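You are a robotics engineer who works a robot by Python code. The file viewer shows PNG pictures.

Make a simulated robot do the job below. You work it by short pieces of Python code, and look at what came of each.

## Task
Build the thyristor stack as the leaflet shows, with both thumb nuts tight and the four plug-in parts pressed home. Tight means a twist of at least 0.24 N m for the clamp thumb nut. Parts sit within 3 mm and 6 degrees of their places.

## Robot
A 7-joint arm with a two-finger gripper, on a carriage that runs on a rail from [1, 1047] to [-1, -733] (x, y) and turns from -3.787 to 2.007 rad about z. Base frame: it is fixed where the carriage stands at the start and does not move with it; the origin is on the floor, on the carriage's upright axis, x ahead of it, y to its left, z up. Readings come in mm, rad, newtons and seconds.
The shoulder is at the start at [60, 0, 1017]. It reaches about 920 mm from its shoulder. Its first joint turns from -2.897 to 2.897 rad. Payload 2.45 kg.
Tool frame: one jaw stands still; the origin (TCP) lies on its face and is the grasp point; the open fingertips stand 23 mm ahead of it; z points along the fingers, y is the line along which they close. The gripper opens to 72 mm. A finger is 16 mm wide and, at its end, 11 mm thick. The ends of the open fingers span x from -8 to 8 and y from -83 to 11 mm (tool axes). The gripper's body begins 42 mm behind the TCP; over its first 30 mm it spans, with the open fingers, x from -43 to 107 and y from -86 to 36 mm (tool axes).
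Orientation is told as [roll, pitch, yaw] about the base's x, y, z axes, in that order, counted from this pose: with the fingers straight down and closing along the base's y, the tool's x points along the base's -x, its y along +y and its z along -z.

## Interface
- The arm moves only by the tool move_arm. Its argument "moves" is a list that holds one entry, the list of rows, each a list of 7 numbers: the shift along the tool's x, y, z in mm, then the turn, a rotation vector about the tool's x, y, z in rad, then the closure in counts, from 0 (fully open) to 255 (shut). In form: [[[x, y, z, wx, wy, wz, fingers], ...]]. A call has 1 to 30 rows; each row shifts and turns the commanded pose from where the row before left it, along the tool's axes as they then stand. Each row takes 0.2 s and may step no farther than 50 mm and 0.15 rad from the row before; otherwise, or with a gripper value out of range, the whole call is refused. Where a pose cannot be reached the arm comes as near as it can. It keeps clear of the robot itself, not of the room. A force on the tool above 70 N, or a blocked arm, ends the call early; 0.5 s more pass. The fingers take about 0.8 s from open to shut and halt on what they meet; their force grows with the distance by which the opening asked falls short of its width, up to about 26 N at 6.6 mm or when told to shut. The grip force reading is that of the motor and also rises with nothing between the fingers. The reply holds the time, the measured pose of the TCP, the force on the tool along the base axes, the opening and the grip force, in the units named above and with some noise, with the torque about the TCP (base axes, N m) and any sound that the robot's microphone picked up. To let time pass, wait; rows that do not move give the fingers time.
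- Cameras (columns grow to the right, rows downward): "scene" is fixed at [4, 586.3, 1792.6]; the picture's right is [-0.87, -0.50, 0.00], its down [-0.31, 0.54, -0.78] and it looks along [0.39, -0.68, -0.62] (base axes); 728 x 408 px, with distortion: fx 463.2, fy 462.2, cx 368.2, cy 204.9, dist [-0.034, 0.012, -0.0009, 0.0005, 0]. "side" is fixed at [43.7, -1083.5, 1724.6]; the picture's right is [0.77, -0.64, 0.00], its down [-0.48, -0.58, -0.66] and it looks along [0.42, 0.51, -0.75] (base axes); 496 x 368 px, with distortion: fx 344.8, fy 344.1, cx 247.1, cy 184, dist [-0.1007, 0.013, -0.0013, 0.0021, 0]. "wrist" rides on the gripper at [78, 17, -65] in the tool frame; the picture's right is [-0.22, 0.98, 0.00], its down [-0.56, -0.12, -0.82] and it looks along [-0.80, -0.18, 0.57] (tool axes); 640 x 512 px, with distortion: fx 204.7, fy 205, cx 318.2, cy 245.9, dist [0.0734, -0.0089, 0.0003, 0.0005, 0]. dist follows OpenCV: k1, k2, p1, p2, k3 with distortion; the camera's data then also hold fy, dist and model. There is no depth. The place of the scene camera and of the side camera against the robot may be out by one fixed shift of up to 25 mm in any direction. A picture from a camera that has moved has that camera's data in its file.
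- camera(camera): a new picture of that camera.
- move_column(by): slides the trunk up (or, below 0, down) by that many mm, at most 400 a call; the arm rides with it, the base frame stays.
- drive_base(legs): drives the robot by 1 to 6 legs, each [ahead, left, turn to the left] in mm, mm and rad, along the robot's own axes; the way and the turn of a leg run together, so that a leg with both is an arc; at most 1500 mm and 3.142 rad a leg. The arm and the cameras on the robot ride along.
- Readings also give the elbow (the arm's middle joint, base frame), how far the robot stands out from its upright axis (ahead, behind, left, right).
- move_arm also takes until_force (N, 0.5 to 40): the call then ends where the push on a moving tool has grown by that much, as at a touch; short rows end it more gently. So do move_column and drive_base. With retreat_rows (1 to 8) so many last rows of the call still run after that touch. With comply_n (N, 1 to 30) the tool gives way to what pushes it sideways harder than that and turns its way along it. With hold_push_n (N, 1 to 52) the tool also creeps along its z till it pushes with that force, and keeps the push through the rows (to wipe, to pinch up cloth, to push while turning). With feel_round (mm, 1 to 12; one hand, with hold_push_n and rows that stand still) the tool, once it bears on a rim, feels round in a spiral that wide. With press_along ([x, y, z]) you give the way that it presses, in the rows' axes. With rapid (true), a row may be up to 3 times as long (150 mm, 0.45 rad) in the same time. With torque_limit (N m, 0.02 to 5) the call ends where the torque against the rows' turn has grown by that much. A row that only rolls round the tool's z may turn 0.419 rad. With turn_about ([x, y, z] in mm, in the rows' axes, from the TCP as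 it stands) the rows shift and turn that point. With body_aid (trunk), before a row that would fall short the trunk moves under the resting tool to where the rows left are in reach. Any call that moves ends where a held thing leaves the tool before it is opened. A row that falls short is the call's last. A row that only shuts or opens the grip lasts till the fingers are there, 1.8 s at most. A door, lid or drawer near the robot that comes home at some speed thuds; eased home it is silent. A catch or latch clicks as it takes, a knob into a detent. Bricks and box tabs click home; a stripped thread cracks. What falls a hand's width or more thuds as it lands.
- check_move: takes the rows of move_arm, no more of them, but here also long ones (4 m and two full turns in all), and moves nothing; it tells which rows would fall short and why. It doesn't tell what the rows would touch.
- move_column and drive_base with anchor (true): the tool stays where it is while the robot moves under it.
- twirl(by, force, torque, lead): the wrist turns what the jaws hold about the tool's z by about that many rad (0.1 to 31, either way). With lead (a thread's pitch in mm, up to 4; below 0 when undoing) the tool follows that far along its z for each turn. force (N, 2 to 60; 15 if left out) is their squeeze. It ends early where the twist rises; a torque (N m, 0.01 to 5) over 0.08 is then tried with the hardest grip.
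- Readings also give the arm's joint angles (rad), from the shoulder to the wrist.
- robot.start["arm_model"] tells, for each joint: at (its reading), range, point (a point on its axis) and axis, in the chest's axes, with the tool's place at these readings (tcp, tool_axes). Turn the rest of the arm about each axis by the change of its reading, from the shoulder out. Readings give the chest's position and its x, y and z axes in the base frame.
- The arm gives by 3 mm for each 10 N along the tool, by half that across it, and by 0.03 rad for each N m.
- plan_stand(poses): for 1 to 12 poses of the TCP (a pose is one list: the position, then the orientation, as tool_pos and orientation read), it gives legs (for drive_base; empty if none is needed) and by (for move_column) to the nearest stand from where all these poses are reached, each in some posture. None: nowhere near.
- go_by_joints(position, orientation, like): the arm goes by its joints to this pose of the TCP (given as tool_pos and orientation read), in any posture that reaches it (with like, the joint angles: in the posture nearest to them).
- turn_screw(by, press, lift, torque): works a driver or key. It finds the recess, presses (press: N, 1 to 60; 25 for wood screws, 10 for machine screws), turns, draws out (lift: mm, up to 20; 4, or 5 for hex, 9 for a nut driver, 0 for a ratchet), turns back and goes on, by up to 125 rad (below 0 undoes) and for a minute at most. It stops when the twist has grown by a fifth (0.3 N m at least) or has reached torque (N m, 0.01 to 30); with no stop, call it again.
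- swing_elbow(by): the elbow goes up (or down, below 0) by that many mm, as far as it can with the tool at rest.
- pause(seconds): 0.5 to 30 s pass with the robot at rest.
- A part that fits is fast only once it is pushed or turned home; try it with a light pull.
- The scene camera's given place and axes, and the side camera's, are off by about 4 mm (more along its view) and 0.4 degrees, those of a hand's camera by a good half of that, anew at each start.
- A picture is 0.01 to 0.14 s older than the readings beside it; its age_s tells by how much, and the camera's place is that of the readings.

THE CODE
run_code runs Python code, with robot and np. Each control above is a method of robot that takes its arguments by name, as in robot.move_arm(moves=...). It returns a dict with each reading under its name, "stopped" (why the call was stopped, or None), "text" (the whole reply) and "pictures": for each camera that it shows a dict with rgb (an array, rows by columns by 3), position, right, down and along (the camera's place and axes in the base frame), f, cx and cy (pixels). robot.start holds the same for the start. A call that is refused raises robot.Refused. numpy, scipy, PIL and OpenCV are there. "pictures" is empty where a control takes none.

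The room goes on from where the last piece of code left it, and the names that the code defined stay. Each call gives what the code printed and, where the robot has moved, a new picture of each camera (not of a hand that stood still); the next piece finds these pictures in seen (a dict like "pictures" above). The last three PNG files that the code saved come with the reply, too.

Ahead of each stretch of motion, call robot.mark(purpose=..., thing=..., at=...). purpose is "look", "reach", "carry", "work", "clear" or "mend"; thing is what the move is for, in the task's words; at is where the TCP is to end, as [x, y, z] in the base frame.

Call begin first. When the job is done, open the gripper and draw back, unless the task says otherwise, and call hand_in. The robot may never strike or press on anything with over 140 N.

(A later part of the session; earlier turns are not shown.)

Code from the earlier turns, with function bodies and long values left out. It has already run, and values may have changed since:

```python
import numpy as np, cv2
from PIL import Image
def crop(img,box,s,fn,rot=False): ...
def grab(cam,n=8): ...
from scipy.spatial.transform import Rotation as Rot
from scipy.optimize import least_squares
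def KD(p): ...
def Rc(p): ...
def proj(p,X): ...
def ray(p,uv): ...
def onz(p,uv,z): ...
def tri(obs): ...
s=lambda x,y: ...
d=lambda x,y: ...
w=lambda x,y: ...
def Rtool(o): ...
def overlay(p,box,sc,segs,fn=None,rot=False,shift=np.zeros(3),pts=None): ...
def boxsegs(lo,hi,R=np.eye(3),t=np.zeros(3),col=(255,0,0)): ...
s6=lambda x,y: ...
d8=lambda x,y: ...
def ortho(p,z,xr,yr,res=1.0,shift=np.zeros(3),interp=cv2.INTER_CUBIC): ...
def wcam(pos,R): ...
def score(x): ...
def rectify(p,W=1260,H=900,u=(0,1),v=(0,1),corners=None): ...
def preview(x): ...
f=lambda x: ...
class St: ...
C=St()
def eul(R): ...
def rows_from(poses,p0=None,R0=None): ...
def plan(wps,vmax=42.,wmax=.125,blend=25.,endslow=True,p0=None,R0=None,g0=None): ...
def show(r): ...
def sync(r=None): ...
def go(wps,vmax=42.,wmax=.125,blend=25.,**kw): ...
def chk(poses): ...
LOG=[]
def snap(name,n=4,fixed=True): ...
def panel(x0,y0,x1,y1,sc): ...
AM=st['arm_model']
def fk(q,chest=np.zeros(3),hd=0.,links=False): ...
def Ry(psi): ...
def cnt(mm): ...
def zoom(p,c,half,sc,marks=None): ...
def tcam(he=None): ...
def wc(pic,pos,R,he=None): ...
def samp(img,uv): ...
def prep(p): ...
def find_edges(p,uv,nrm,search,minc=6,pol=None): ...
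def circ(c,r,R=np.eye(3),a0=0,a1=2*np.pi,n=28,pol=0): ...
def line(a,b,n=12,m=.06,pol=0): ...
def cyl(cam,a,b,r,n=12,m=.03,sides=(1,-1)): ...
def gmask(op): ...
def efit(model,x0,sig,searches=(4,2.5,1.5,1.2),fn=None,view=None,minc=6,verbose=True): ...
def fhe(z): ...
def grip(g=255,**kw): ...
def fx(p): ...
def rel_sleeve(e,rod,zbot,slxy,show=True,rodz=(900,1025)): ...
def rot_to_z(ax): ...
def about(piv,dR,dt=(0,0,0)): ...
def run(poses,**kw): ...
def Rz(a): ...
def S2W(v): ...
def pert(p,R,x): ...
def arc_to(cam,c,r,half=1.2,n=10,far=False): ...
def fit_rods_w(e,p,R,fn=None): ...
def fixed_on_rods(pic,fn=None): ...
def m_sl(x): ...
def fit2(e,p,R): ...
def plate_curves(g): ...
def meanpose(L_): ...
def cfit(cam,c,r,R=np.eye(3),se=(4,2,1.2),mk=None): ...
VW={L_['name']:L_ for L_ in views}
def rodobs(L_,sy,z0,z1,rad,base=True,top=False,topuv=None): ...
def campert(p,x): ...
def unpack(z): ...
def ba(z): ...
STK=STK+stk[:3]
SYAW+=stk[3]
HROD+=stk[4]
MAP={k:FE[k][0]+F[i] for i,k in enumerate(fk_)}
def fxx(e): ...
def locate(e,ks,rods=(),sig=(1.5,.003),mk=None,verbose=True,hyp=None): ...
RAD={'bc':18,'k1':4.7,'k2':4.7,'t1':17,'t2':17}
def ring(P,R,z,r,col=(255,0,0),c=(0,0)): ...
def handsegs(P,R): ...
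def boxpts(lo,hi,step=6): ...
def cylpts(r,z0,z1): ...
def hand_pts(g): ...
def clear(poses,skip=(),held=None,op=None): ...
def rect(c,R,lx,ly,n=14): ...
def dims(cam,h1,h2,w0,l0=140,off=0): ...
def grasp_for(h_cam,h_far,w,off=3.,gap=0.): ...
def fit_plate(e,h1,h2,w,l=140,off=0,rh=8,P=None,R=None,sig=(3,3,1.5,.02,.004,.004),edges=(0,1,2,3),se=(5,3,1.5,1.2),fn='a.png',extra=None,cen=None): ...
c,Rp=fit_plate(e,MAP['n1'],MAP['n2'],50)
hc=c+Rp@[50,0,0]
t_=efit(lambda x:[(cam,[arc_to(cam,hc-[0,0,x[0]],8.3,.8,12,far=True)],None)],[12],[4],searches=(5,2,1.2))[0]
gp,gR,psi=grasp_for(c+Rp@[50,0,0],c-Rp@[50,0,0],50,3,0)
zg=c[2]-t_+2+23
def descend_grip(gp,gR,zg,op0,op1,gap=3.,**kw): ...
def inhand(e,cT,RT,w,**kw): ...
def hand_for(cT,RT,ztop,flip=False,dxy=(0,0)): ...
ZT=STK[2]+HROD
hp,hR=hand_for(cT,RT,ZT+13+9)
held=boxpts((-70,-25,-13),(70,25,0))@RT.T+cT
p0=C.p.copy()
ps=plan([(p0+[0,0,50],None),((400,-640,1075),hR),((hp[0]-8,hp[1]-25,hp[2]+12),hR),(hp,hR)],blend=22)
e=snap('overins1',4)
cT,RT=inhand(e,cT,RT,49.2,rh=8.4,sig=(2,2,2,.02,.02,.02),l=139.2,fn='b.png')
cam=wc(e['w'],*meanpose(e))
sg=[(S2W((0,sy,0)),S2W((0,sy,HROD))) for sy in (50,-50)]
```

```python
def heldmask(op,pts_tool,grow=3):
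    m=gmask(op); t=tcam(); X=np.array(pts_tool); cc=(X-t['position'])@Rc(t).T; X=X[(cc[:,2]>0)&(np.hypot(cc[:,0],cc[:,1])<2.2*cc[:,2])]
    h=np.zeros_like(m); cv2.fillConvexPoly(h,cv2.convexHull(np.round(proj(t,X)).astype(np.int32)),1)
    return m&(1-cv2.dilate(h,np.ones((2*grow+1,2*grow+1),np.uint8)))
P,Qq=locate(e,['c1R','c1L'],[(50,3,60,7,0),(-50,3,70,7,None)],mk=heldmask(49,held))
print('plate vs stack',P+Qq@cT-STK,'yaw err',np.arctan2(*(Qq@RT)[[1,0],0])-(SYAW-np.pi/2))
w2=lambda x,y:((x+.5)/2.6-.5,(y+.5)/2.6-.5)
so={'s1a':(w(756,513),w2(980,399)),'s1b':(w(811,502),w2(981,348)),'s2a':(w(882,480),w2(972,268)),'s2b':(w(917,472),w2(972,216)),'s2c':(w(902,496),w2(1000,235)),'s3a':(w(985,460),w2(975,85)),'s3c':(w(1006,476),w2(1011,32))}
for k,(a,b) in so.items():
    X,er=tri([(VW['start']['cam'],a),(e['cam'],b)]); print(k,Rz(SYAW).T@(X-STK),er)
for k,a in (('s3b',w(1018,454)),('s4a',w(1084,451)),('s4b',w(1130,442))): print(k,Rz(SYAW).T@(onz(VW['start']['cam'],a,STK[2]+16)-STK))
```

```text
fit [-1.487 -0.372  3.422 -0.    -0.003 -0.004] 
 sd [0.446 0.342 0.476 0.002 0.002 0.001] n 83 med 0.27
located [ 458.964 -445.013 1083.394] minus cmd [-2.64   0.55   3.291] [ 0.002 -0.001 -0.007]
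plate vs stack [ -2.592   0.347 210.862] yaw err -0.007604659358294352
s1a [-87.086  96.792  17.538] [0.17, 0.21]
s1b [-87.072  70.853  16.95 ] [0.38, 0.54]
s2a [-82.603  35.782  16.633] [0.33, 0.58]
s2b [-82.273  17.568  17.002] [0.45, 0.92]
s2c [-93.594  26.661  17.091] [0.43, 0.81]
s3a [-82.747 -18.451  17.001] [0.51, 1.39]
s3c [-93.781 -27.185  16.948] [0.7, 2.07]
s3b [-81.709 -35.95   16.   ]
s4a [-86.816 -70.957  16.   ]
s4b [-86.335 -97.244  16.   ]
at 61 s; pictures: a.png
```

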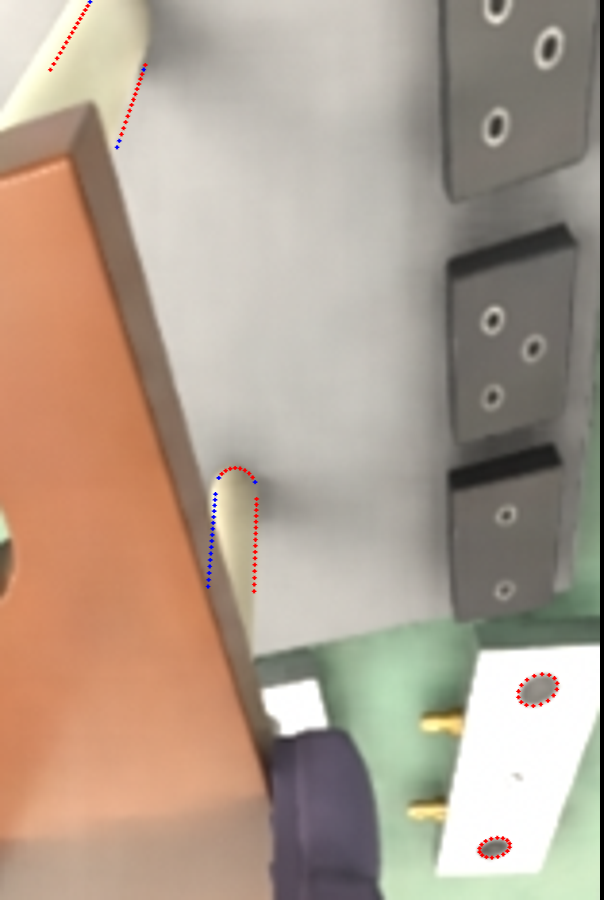

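```python
def sockets(g):
    xy,xb,xc,zs,yy,dy,yb,db=g; d={}
    for nm,s_ in (('1',1),('4',-1)): d['s'+nm+'a']=(xy,s_*yy+dy,zs); d['s'+nm+'b']=(xy,s_*yy-dy,zs)
    for nm,s_ in (('2',1),('3',-1)): d['s'+nm+'a']=(xb,s_*yb+db,zs); d['s'+nm+'b']=(xb,s_*yb-db,zs); d['s'+nm+'c']=(xc,s_*yb,zs)
    return {k:S2W(v) for k,v in d.items()}
g0=np.array([-87,-82,-93.3,16,84,13,27,9.])
p_,R_=meanpose(e); mk=heldmask(49,held); Ls=VW['start']; prep(Ls['w'])
def m(x):
    So=sockets(g0+x[12:20]); c1=wc(e['w'],*pert(p_,R_,x[:6])); c0=wc(Ls['w'],*pert(Ls['P'],Ls['Q'],x[6:12])); b=S2W((0,50,0))
    cs1=[circ(So[k],x[20],n=12,pol=1) for k in ('s1a','s1b','s2a','s2b','s2c','s3a','s3c')]+[circ(MAP[k],7.9,n=14) for k in ('c1L','c1R')]+[arc_to(c1,b,7)]+cyl(c1,b+[0,0,3],b+[0,0,60],7,8)
    cs0=[circ(v,x[20],n=12,pol=1) for v in So.values()]+[circ(MAP[k],7.9,n=14) for k in ('c1L','c1R','c2L','c2R','n1')]
    for sy in (50,-50): b=S2W((0,sy,0)); cs0+=cyl(c0,b+[0,0,10],b+[0,0,160],3.8,12)+[arc_to(c0,b,3.8)]
    return [(c1,cs1,mk),(c0,cs0,gmask(72))]
x=efit(m,np.r_[np.zeros(20),2.9],[1,1,1,.002,.002,.002]+[.4]*3+[.001]*3+[1.5,1.5,1.5,1.5,.5,.5,.5,.5,.4],searches=(2.5,1.5,1.2,1),fn='a.png')
print(g0+x[12:20]); P,Qq=pert(p_,R_,x[:6]); print('minus cmd',P-C.p,'plate vs stack',P+Qq@cT-STK,'yaw err',np.arctan2(*(Qq@RT)[[1,0],0])-(SYAW-np.pi/2))
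```

```text
fit [-0.143  0.928  0.834  0.002  0.    -0.    -0.092 -0.172  0.035  0.     0.    -0.     0.082 -0.003  0.256  0.326  0.08   0.091 -0.011  0.057  1.313] 
 sd [0.354 0.25  0.427 0.001 0.002 0.001 0.199 0.148 0.156 0.    0.001 0.    0.126 0.136 0.15  0.215 0.1   0.079 0.055 0.063 0.028] n 376 med 0.12
[-86.918 -82.003 -93.044  16.326  84.08   13.091  26.989   9.057]
minus cmd [-1.297  1.849  0.703] plate vs stack [ -1.303   1.764 208.196] yaw err -0.0038848046802772984
at 61 s; pictures: a.png
```

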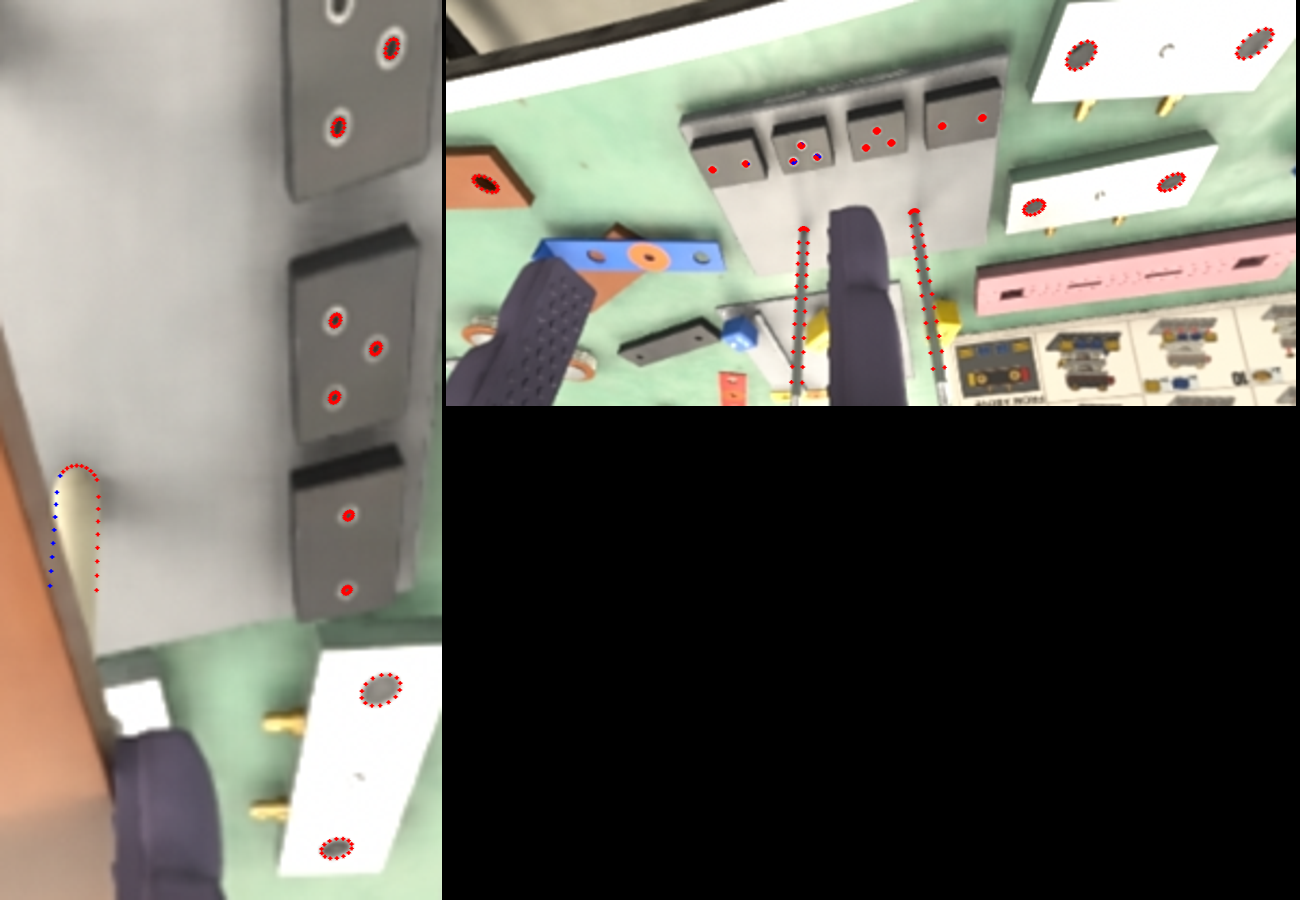

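```python
SO=sockets(np.array([-87,-82,-93,16.2,84,13,27,9.])); MAP.update(SO)
for k in SO: RAD[k]=1.35
q,Q=about(C.p+C.R@cT,Rz(.003),[1.3,-1.6,0])
zs=[1072,1060,1045,1034,1026,1018,1000,970,942]
ps=[(np.r_[q[:2],z],Q,255) for z in zs]; clear(ps,op=50)
r=run(ps,until_force=6); e=snap('midins1',4)
cs_,cd_=fxx(e); p_,R_=meanpose(e)
ims=[]
for cam in (cs_,cd_):
    u=proj(cam,STK+[0,0,150])[0]; b=(int(u[0])-50,int(u[1])-60,int(u[0])+50,int(u[1])+50); ims.append(overlay(cam,b,8,[]))
Image.fromarray(np.hstack(ims)).save('b.png')
```

```text
clear: [(('link6', 'rod'), 4.0), (('box', 'rod'), 7.2), (('flange', 'rod'), 11.8), (('body', 'rod'), 15.1), (('strut', 'rod'), 17.7)]
t 67.1 pos [463.5, -446.6, 941.9] ori [0.001, 0.0, 1.558] F [0.0, -0.2, -1.6]  T [0.03, 0.05, 0.0] open 49.1 gf 25.8 stop: None
   err [ 0.586  0.637 -0.1  ] [0.0006 0.0027 0.0003] q [-0.267, 0.553, 0.367, 1.922, -0.504, 0.836, -0.969]
cam in tool [ 78.032  17.668 -65.382] [-0.0015  0.0006 -0.003 ]
at 67 s; pictures: scene, wrist, side, b.png
```

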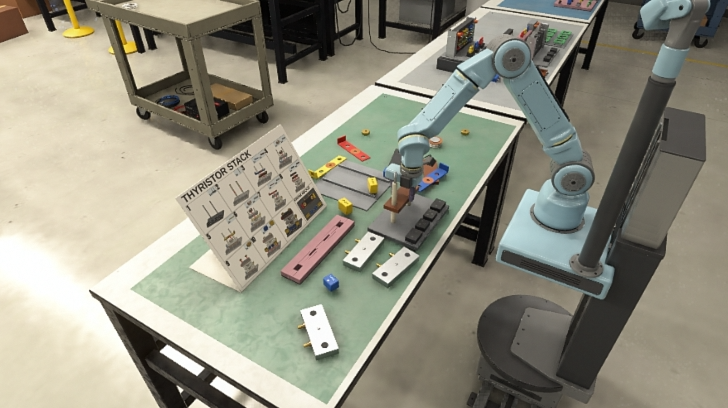

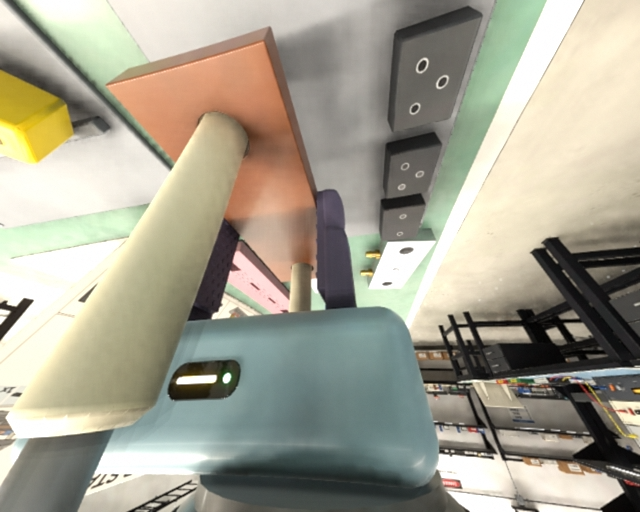

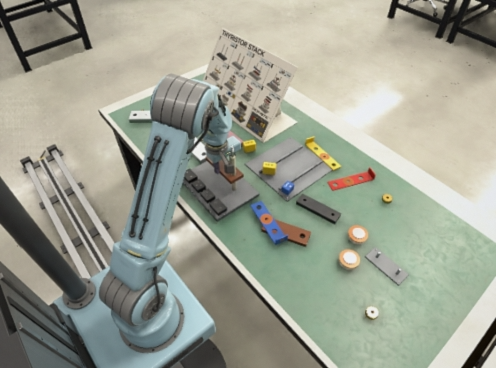

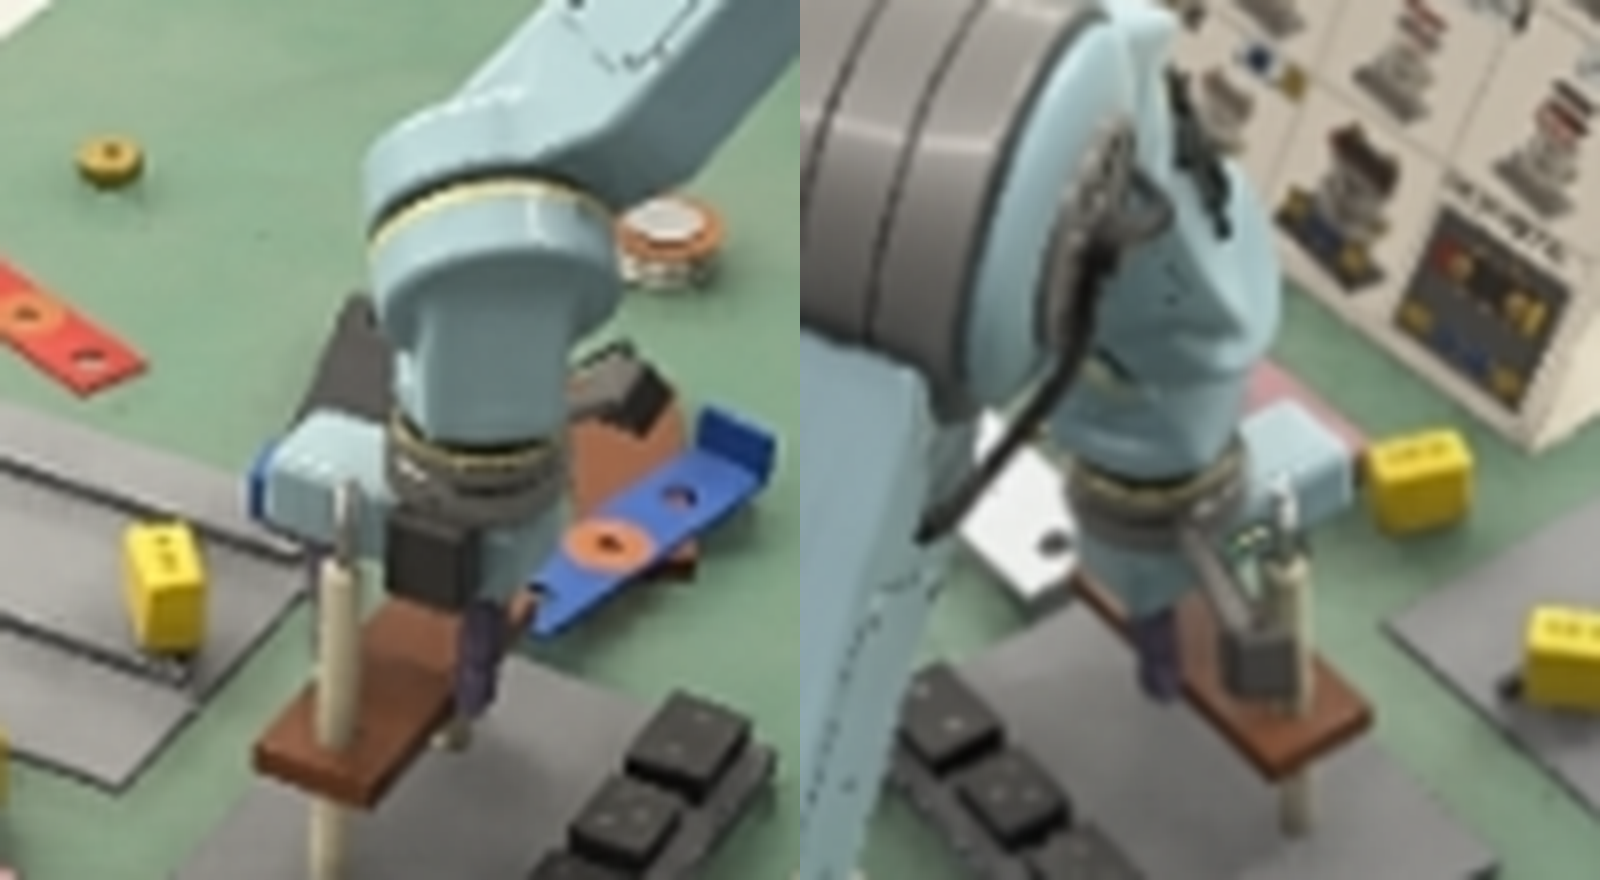

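```python
def jframes(L_):
    r=L_['r']; q=r['joint angles']; T=np.eye(4); ax=[]
    for i in range(7):
        a=np.array(AM['axis'][i]); a/=np.linalg.norm(a); p=np.array(AM['point'][i]); ax.append(T[:3,:3]@a)
        Ri=Rot.from_rotvec(a*(q[i]-AM['at'][i])).as_matrix(); Ti=np.eye(4); Ti[:3,:3]=Ri; Ti[:3,3]=p-Ri@p; T=T@Ti
    H=Rz(r['robot x, y, heading'][2]); ax=[H@a for a in ax]
    P,R=(L_['P'],L_['Q']) if 'P' in L_ else meanpose(L_)
    return P-181.6*R[:,2],ax[5],ax[4],R[:,2]
def wristsegs(L_):
    c,a6,a5,tz=jframes(L_); u=np.cross(a6,tz); M=np.stack([u,np.cross(a6,u),a6],1)
    return ring(c,M,-20,44,(255,0,0))+ring(c,M,20,44,(255,255,0))+ring(c,M,35,44,(0,255,0))+[(c-35*a6,c+35*a6,(255,0,255))]
tl=[]
for L_,which in ((VW['start'],0),(VW['start'],1),(VW['leaf'],0),(VW['presl1'],0),(VW['presl1'],1),(VW['presrod1'],1),(e,0),(e,1)):
    cam=fxx(L_)[which]; u=proj(cam,jframes(L_)[0])[0]; b=(int(u[0])-28,int(u[1])-28,int(u[0])+28,int(u[1])+28)
    tl.append((overlay(cam,b,8,wristsegs(L_)),overlay(cam,b,8,[])))
Image.fromarray(np.vstack([np.hstack([t_[k] for t_ in tl[:4]]) for k in (0,1)])).save('b.png')
Image.fromarray(np.vstack([np.hstack([t_[k] for t_ in tl[4:]]) for k in (0,1)])).save('c.png')
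c,a6,a5,tz=jframes(e); u=np.cross(a6,tz); print(a6,a5,u)
for sy in (50,-50): v=S2W((0,sy,HROD))-c; print(sy,'along axis',v@a6,'across',v@u,'up',v[2])
```

```text
[-0.48   0.722 -0.497] [ 0.454  0.476 -0.753] [-0.723 -0.479  0.001]
50 along axis 66.43216066603979 across -43.2409675007647 up -77.95354199590201
-50 along axis -4.964637399447488 across 5.951731834414242 up -77.95354199590201
at 67 s; pictures: b.png, c.png
```

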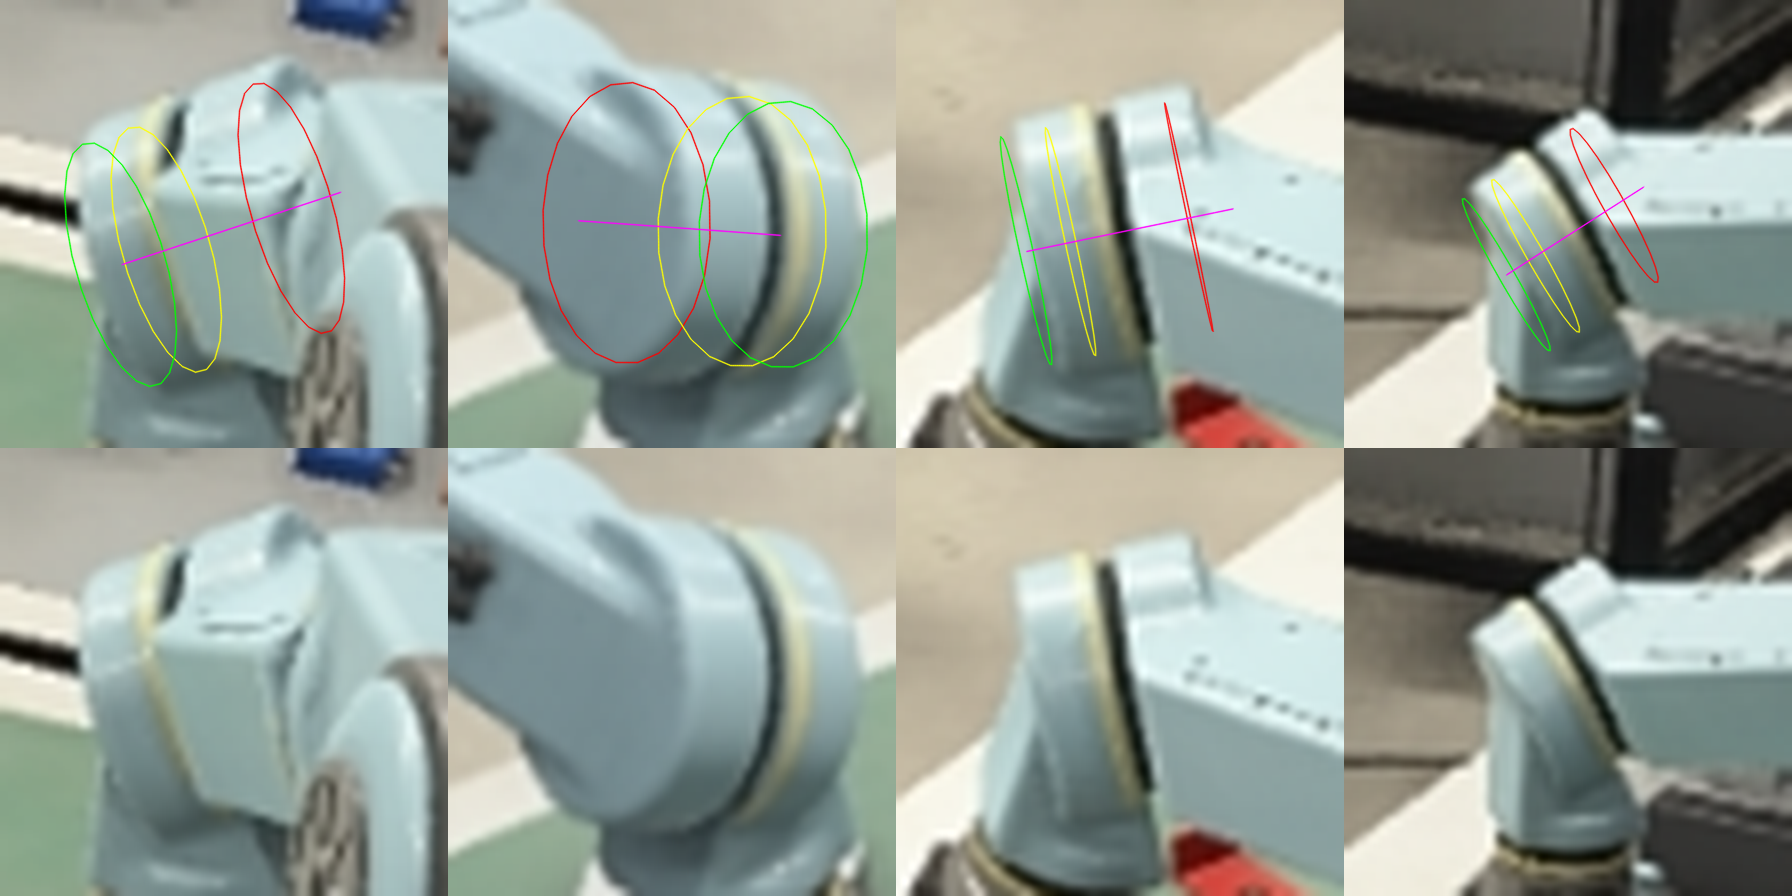

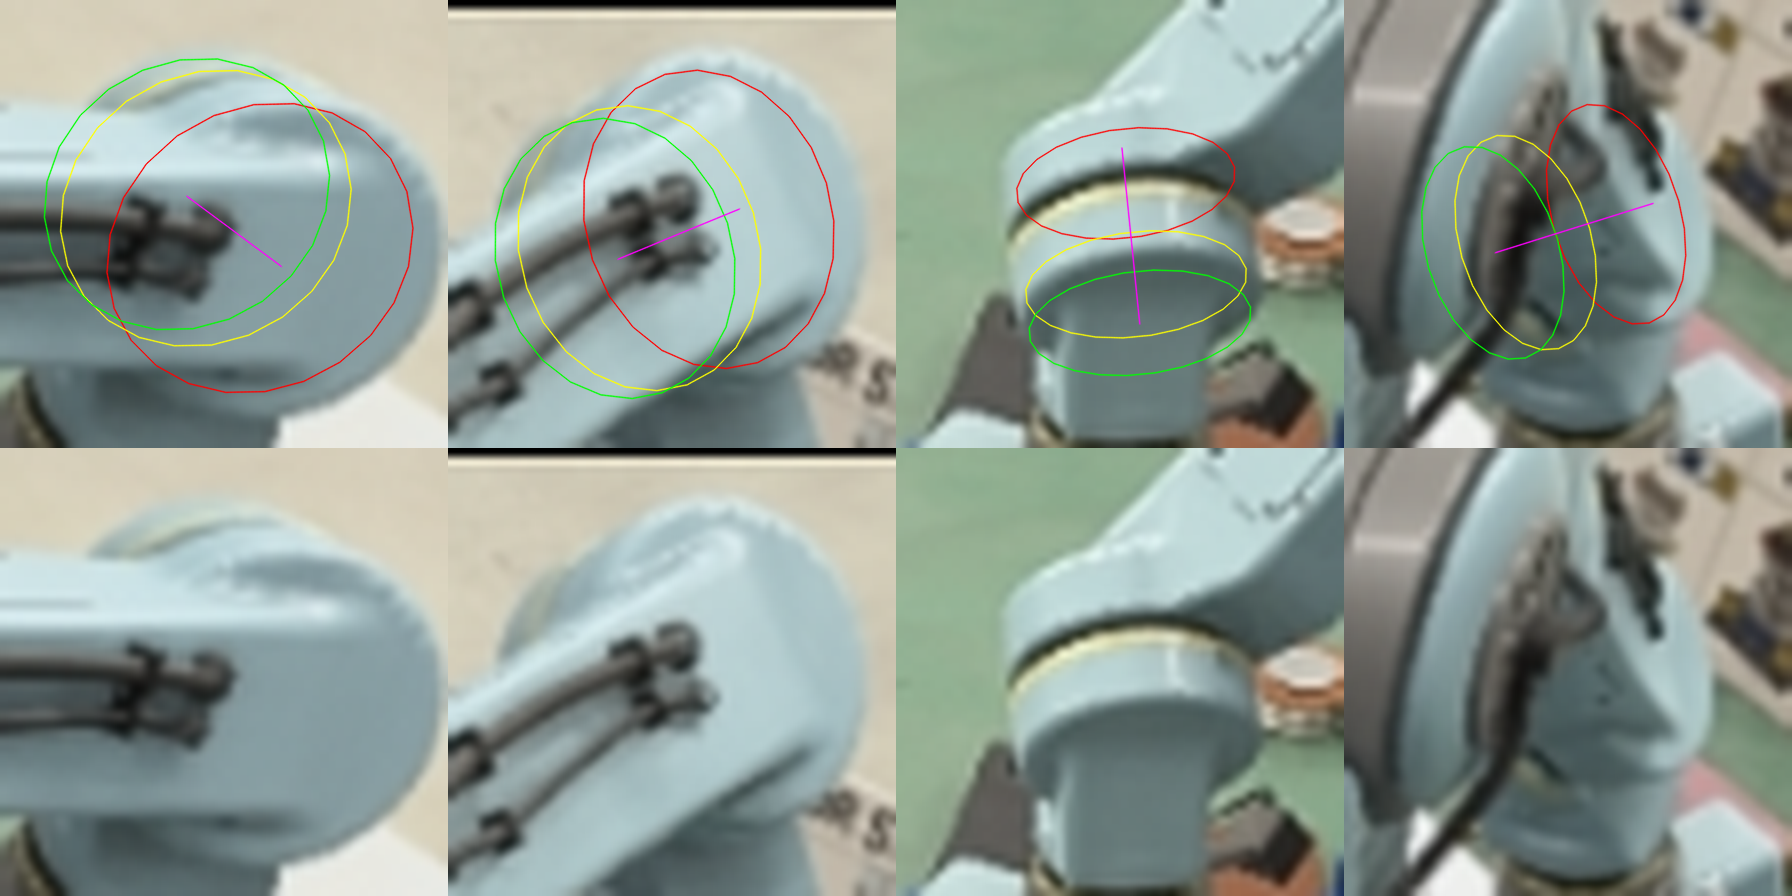

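```python
def wrist_gap(p,R,a6):
    c=p-181.6*R[:,2]; out=[]
    for sy in (50,-50):
        X=np.array([S2W((0,sy,z)) for z in np.arange(130,HROD+.1,1.5)]+[S2W((0,sy,HROD))])-c
        al=X@a6; ra=np.linalg.norm(X-al[:,None]*a6,axis=1)
        out.append(round(float(np.hypot(np.maximum(np.abs(al)-29,0),np.maximum(ra-51,0)).min()-3.5),1))
    return out
def sleeves_in_hand(e,z0,z1):
    p_,R_=meanpose(e); prep(e['w'])
    def m(x):
        cam=wc(e['w'],*pert(p_,R_,x)); cs=[]
        for k in ('s2a','s2b','s2c','s3a','s3b','s3c','s1a','s1b'): cs.append(circ(MAP[k],1.4,n=10,pol=-1)); cs.append(circ(MAP[k],2.7,n=10,pol=1))
        return [(cam,cs,heldmask(e['r']['opening'],held))]
    x=efit(m,np.zeros(6),[1,1,1,.002,.002,.002],searches=(2,1.2,1),fn='a.png'); return pert(p_,R_,x)
P,Qq=sleeves_in_hand(e,0,0); print('minus cmd',P-C.p,'plate vs stack',P+Qq@cT-STK,'yaw err',np.arctan2(*(Qq@RT)[[1,0],0])-(SYAW-np.pi/2))
mid=cT+RT@[0,0,-6.5]; ly=Rz(SYAW)@[0,1,0]
for tilt in (0,.05,.09):
    q,Q=about(C.p+C.R@mid,Rot.from_rotvec(-ly*tilt).as_matrix(),[0,0,885.8+25*tilt-C.p[2]]); print(tilt,q,wrist_gap(q,Q,a6))
```

```text
fit [-0.336  0.973 -0.496  0.001 -0.     0.001] 
 sd [0.159 0.134 0.276 0.002 0.002 0.001] n 83 med 0.27
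minus cmd [-0.248  1.606 -0.44 ] plate vs stack [ 1.017  0.046 68.924] yaw err 0.005316188157917345
0 [ 462.914 -447.237  885.8  ] [6.0, -3.4]
0.05 [ 462.    -447.221  885.797] [5.8, 2.1]
0.09 [ 461.315 -447.209  885.762] [11.3, 6.8]
at 67 s; pictures: a.png
```

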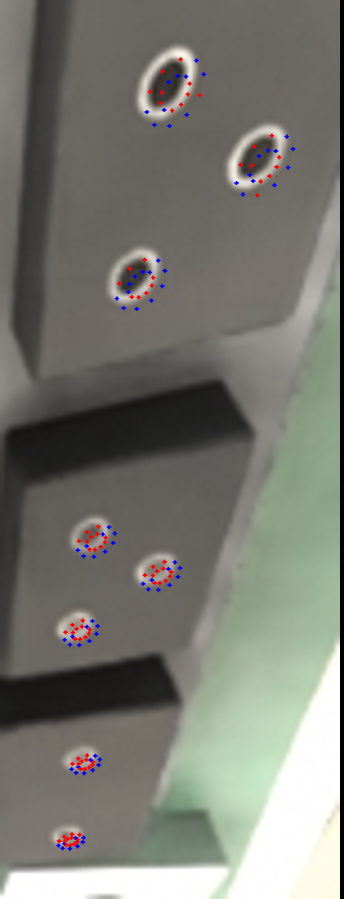

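```python
from scipy.ndimage import gaussian_filter
def ringfind(cam,X,half=7.,res=.125,search=3.):
    n=int(half/res); g=np.arange(-n,n+1)*res; a,b=np.meshgrid(g,g,indexing='ij')
    uv=proj(cam,np.stack([X[0]+a.ravel(),X[1]+b.ravel(),np.full(a.size,X[2])],1))
    if uv.min()<1 or uv[:,0].max()>638 or uv[:,1].max()>510: return None,0
    I=samp(prep(cam),uv).mean(-1).reshape(a.shape).astype(np.float32)
    m_=int((half-search)/res); rr=np.hypot(a,b)[n-m_:n+m_+1,n-m_:n+m_+1]
    T=np.where(rr<1.55,-.6,np.where(rr<2.5,1.,0.)).astype(np.float32)
    px=np.linalg.norm(X-cam['position'])/230
    T=gaussian_filter(T,.55*px/res)
    Rr=cv2.matchTemplate(I,T,cv2.TM_CCOEFF_NORMED); i,j=np.unravel_index(Rr.argmax(),Rr.shape)
    return proj(cam,X+[(i-(n-m_))*res,(j-(n-m_))*res,0])[0],float(Rr.max())
def loc2(e,mk=None,holes=(),fn='a.png',keys=None):
    p_,R_=meanpose(e); prep(e['w']); x=np.zeros(6); mk=gmask(e['r']['opening']) if mk is None else mk
    for it in range(2):
        cam=wc(e['w'],*pert(p_,R_,x)); ob={}
        for k in (keys or list(SO))+list(holes):
            cc=(MAP[k]-cam['position'])@Rc(cam).T
            if cc[2]<=0 or np.hypot(cc[0],cc[1])>2*cc[2]: continue
            uv=proj(cam,circ(MAP[k],4 if k in SO else 10)[0])
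            if uv.min()<2 or uv[:,0].max()>637 or uv[:,1].max()>509 or (mk[uv[:,1].astype(int),uv[:,0].astype(int)]==0).any(): continue
            if k in SO:
                u,sc=ringfind(cam,MAP[k])
                if sc>.55: ob[k]=u
            else: ob[k]=cfit(cam,MAP[k],RAD.get(k,8),se=(2.5,1.5,1))[0]
        if not ob: print('no landmarks'); break
        XX=np.array([MAP[k] for k in ob]); U=np.array(list(ob.values())); sg=np.array([.9]*3+[.002]*3)
        o=least_squares(lambda z:np.r_[((proj(wc(e['w'],*pert(p_,R_,z*sg)),XX)-U)/.15).ravel(),z],x/sg,loss='soft_l1',f_scale=2); x=o.x*sg
    e['P'],e['Q']=pert(p_,R_,x); e['cam']=wc(e['w'],e['P'],e['Q'])
    if ob:
        print('n',len(ob),'res px',np.round(np.linalg.norm(proj(e['cam'],XX)-U,axis=1),2),'sd',np.sqrt(np.diag(np.linalg.inv(o.jac.T@o.jac)))[:3]*.9)
    print('located',e['P'],'minus cmd',e['P']-C.p,Rot.from_matrix(e['Q']@C.R.T).as_rotvec()); return e['P'],e['Q']
def plate_err(P,Qq,cT,RT,flip=False):
    d=P+Qq@cT-STK; y=np.arctan2(*(Qq@RT)[[1,0],0])-(SYAW+(np.pi/2 if flip else -np.pi/2))
    print('plate vs stack',d,'yaw err',round(y,4),'normal',(Qq@RT)[:,2]); return d,y
P,Qq=loc2(e,heldmask(49,held),holes=('c1R',)); d,y=plate_err(P,Qq,cT,RT)
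e2=LOG[-2]; P2,Q2=loc2(e2,heldmask(49,held),holes=('c1R','c1L')); plate_err(P2,Q2,cT,RT)
```

```text
n 9 res px [0.07 0.17 0.02 0.02 0.01 0.01 0.02 0.02 0.22] sd [0.155 0.088 0.254]
located [ 461.961 -444.982  942.39 ] minus cmd [-0.952  2.255  0.39 ] [0.003 0.004 0.003]
plate vs stack [ 0.302  0.729 69.743] yaw err 0.0059 normal [ 0.002 -0.003  1.   ]
n 8 res px [0.21 0.06 0.1  0.11 0.04 0.03 0.14 0.09] sd [0.38  0.275 0.506]
located [ 460.388 -443.749 1080.788] minus cmd [ -2.525   3.488 138.788] [ 0.004  0.003 -0.006]
plate vs stack [ -1.226   1.746 208.174] yaw err -0.0033 normal [ 0.001 -0.004  1.   ]
at 67 s; pictures: none, as the robot has not moved
```

```python
def lean_pose(q,Q,mid,tilt,z=None):
    piv=q+Q@mid; dR=Rot.from_rotvec(-ly*tilt).as_matrix(); return piv+dR@(q-piv),dR@Q
qb,Qb=about(C.p+C.R@cT,Rz(-.004),[-.3,-.6,0])
ps=[]
for z,tl_ in ((930,.03),(915,.06),(900,.08),(892,.08),(889,.08),(886.5,.08),(884,.08),(882,.08)):
    q,Q=lean_pose(np.r_[qb[:2],z],Qb,mid,tl_); ps.append((q,Q,255))
clear(ps,op=50)
r=run(ps,until_force=5); e=snap('seatins1',2)
P,Qq=loc2(e,heldmask(49,held)); plate_err(P,Qq,cT,RT)
```

```text
clear: [(('link6', 'rod'), 4.2), (('box', 'rod'), 7.8), (('flange', 'rod'), 9.5), (('body', 'rod'), 14.3), (('fixed', 'table'), 15.6)]
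t 70.4 pos [461.8, -448.2, 886.4] ori [-0.078, 0.002, 1.558] F [0.1, -0.9, 1.8]  T [-0.13, 0.01, -0.01] open 49.1 gf 26.1 stop: stopped in row 7: the force on the tool changed by as much as was asked; the commanded pose now lies on the row's line, as far along as the tool got
   >> ['']
   cmd now [ 461.17  -447.713  886.4  ]
cam in tool [ 77.72   17.259 -65.489] [-0.0003  0.0015 -0.0009]
n 6 res px [0.06 0.03 0.1  0.02 0.01 0.06] sd [0.08  0.101 0.185]
located [ 460.216 -445.79   886.171] minus cmd [-0.954  1.924 -0.229] [-0.002  0.004  0.007]
plate vs stack [-0.515 -0.162 15.524] yaw err 0.0051 normal [-0.078  0.002  0.997]
at 70 s; pictures: scene, wrist, side
```

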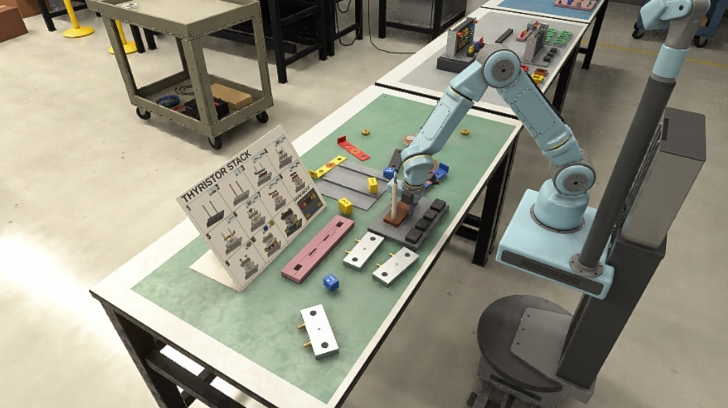

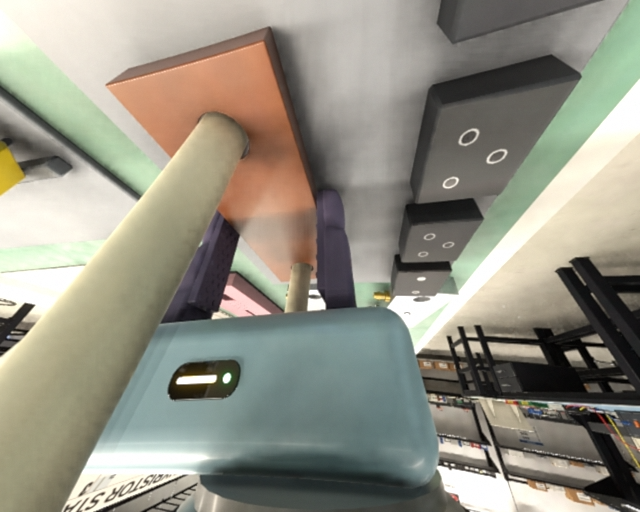

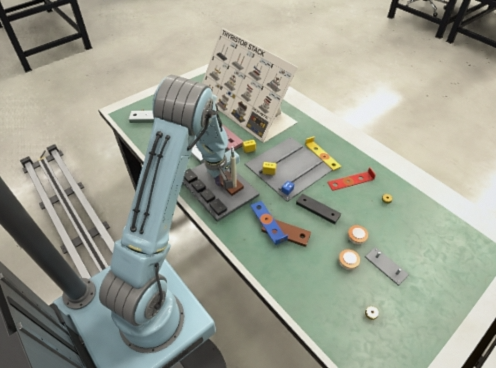

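```python
def yawpath(pts_,psi0,psi1,fr,gs,lean=None):
    return [(p,Ry(psi0+(psi1-psi0)*f),g) for p,f,g in zip(pts_,fr,gs)]
gp,gR,psi=grasp_for(MAP['b1'],MAP['b2'],40,3,3); print(gp,psi)
p0=C.p.copy()
robot.mark(purpose='clear',thing='lower insulator plate',at=[390,-452,960])
rel=[(p0,C.R,cnt(56)),(p0+[-1.5,0,1],C.R,cnt(58))]
run(rel)
psi0=SYAW+np.pi/2
ps=plan([(p0+[-6,0,32],C.R,cnt(58)),((400,-448,955),Ry(psi0),cnt(56)),((385,-500,970),Ry(1.0),cnt(54)),((410,-590,975),Ry(0),cnt(54)),((460,-640,965),Ry(-.9),cnt(54)),((gp[0],gp[1],935),Ry(psi+.15),cnt(54)),((gp[0],gp[1],915),gR,cnt(54))],blend=18,wmax=.138)
clear(ps); chk(ps)
```

```text
[ 511.059 -651.614  859.03 ] -1.797364490052737
t 71.7 pos [459.8, -448.6, 887.5] ori [-0.078, 0.002, 1.56] F [-0.3, -1.0, 0.8]  T [-0.01, 0.0, -0.03] open 58.4 gf 0.1 stop: None
   err [ 0.13  -0.887  0.1  ] [-0.0013  0.0038  0.0063] q [-0.361, 0.621, 0.26, 2.011, -0.564, 0.578, -0.763]
clear: [(('body', 'rod'), 4.4), (('link6', 'rod'), 7.2), (('box', 'rod'), 13.3), (('flange', 'rod'), 14.1), (('moving', 'rod'), 18.5)]
28 every row is in reach
at 72 s; pictures: scene, wrist, side
```

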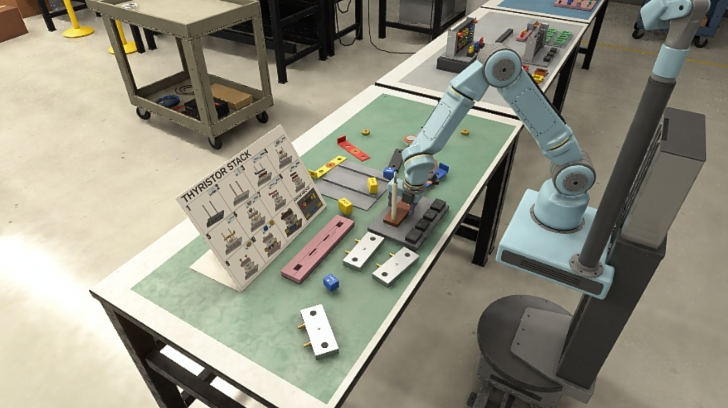

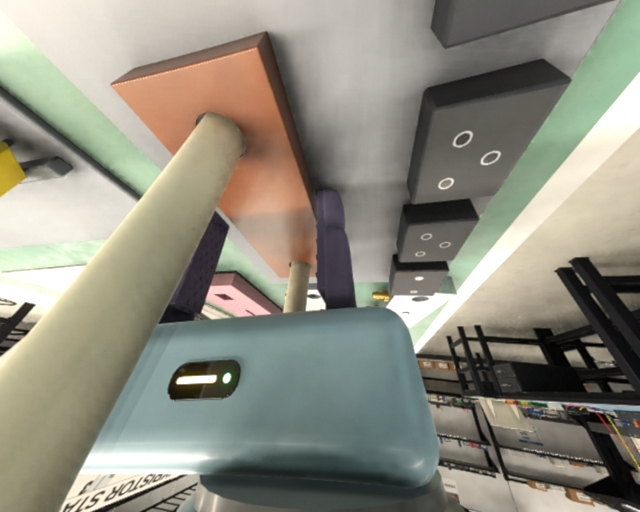

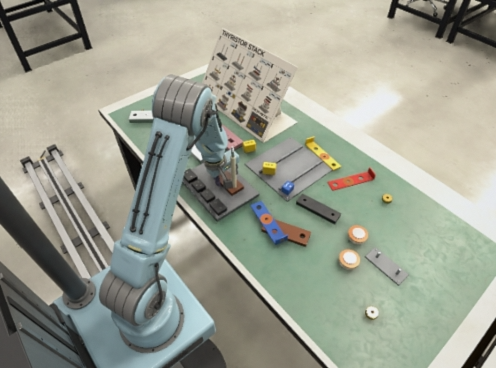

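```python
ps=plan([(p0+[-6,0,32],C.R,cnt(58)),((378,-448,958),Ry(psi0),cnt(56)),((368,-500,970),Ry(1.0),cnt(54)),((400,-590,975),Ry(0),cnt(54)),((460,-640,965),Ry(-.9),cnt(54)),((gp[0],gp[1],935),Ry(psi+.15),cnt(54)),((gp[0],gp[1],915),gR,cnt(54))],blend=18,wmax=.138)
clear(ps); chk(ps)
robot.mark(purpose='reach',thing='blue busbar',at=[float(gp[0]),float(gp[1]),879])
run(ps); e=snap('preblue',4)
c,Rp=fit_plate(e,MAP['b2'],MAP['b1'],39.5,l=157,off=-9,rh=8.2,edges=(0,1,3),sig=(3,3,2,.02,.03,.02))
```

```text
clear: [(('link6', 'rod'), 7.2), (('box', 'rod'), 13.3), (('body', 'rod'), 13.3), (('flange', 'rod'), 14.0), (('strut', 'rod'), 27.4)]
29 every row is in reach
t 78.0 pos [511.8, -651.2, 915.4] ori [0.0, -0.002, -1.797] F [-0.4, 0.2, 0.0]  T [0.01, -0.02, 0.02] open 53.4 gf 0.0 stop: None
   err [0.741 0.414 0.4  ] [-0.0019  0.0004  0.0004] q [-0.393, 0.578, -0.408, 2.009, 0.187, 0.731, 1.351]
cam in tool [ 77.669  16.573 -65.055] [ 0.0026  0.0037 -0.002 ]
fit [ 0.748 -1.566  0.635 -0.007  0.017 -0.007 -0.125] 
 sd [0.042 0.059 0.137 0.001 0.006 0.002 0.038] n 101 med 0.19
centre [ 489.666 -648.998  859.67 ] yaw 1.3367 normal [ 0.013 -0.018  1.   ] in tool [ -2.256 -21.434  55.33 ]
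at 78 s; pictures: scene, wrist, side, a.png
```

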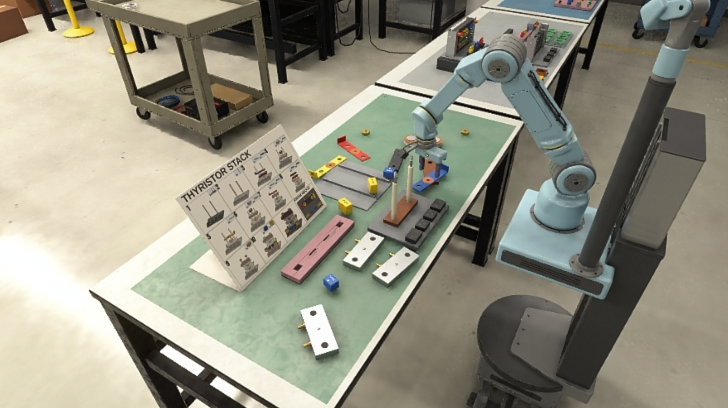

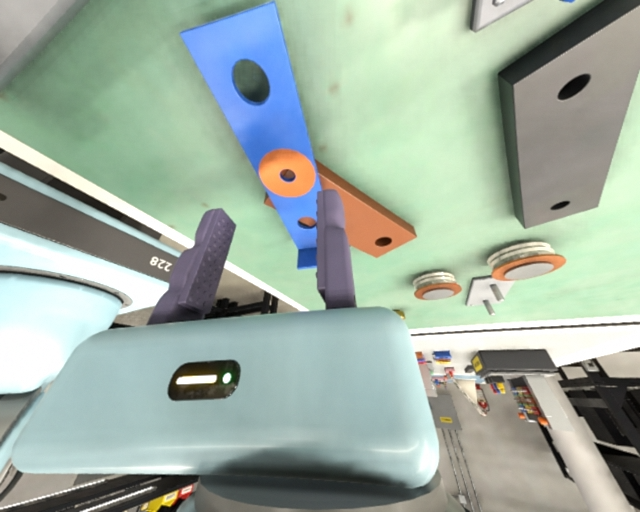

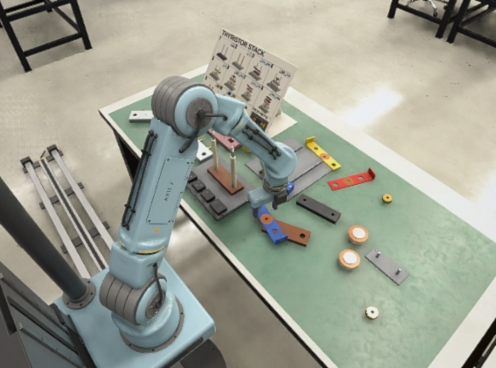

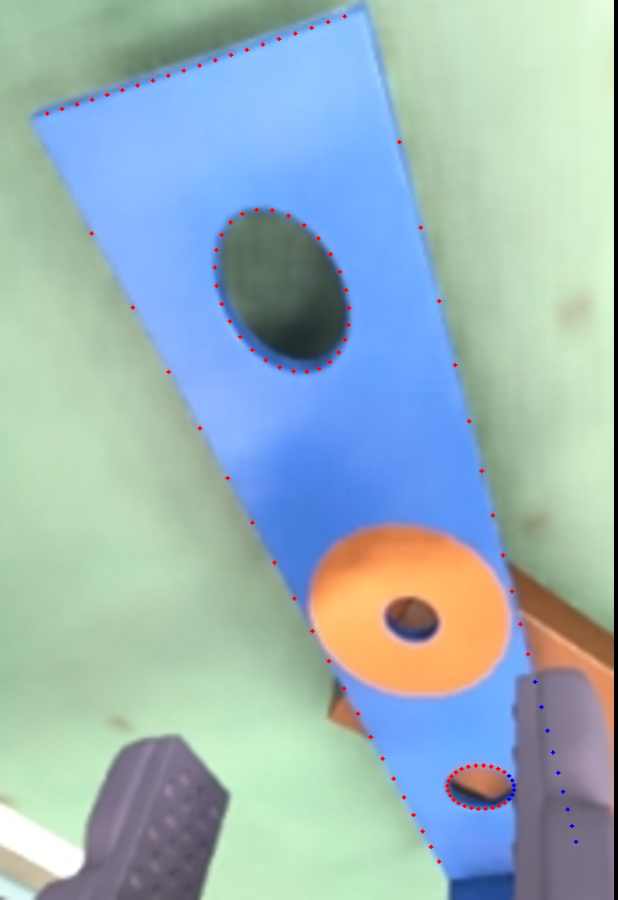

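```python
cam=wc(e['w'],C.p,C.R); prep(cam)
hc=c+Rp@[50,0,0]
tb=efit(lambda x:[(cam,[arc_to(cam,hc-[0,0,x[0]],8.25,.8,12,far=True)],None)],[4],[2],searches=(1.5,1.2))[0]
hc=c
tb=efit(lambda x:[(cam,[arc_to(cam,hc-[0,0,x[0]],4.2,.7,12,far=True)],None)],[4],[2],searches=(1.5,1.2))[0]
for uv in ((416,236),(376,257),(264,202),(383,241.5),(320,177),(356,200)):
    X=onz(cam,uv,c[2]-4); print(uv,X,'tool',C.R.T@(X-C.p))
Image.fromarray(np.hstack([zoom(cam,(295,185),42,10),zoom(cam,(250,82),28,15)])).save('b.png')
```

```text
fit [3.489] 
 sd [0.102] n 12 med 0.09
fit [2.766] 
 sd [0.101] n 12 med 0.07
(416, 236) [ 562.261 -764.427  855.67 ] tool [-98.428  75.236  59.33 ]
(376, 257) [ 519.158 -786.769  855.67 ] tool [-129.881   38.253   59.33 ]
(264, 202) [ 457.319 -664.27   855.67 ] tool [-24.404 -49.524  59.33 ]
(383, 241.5) [ 532.151 -759.877  855.67 ] tool [-100.758   44.873   59.33 ]
(320, 177) [ 507.497 -662.269  855.67 ] tool [-11.183  -1.077  59.33 ]
(356, 200) [ 524.044 -693.979  855.67 ] tool [-38.364  22.17   59.33 ]
at 78 s; pictures: b.png
```

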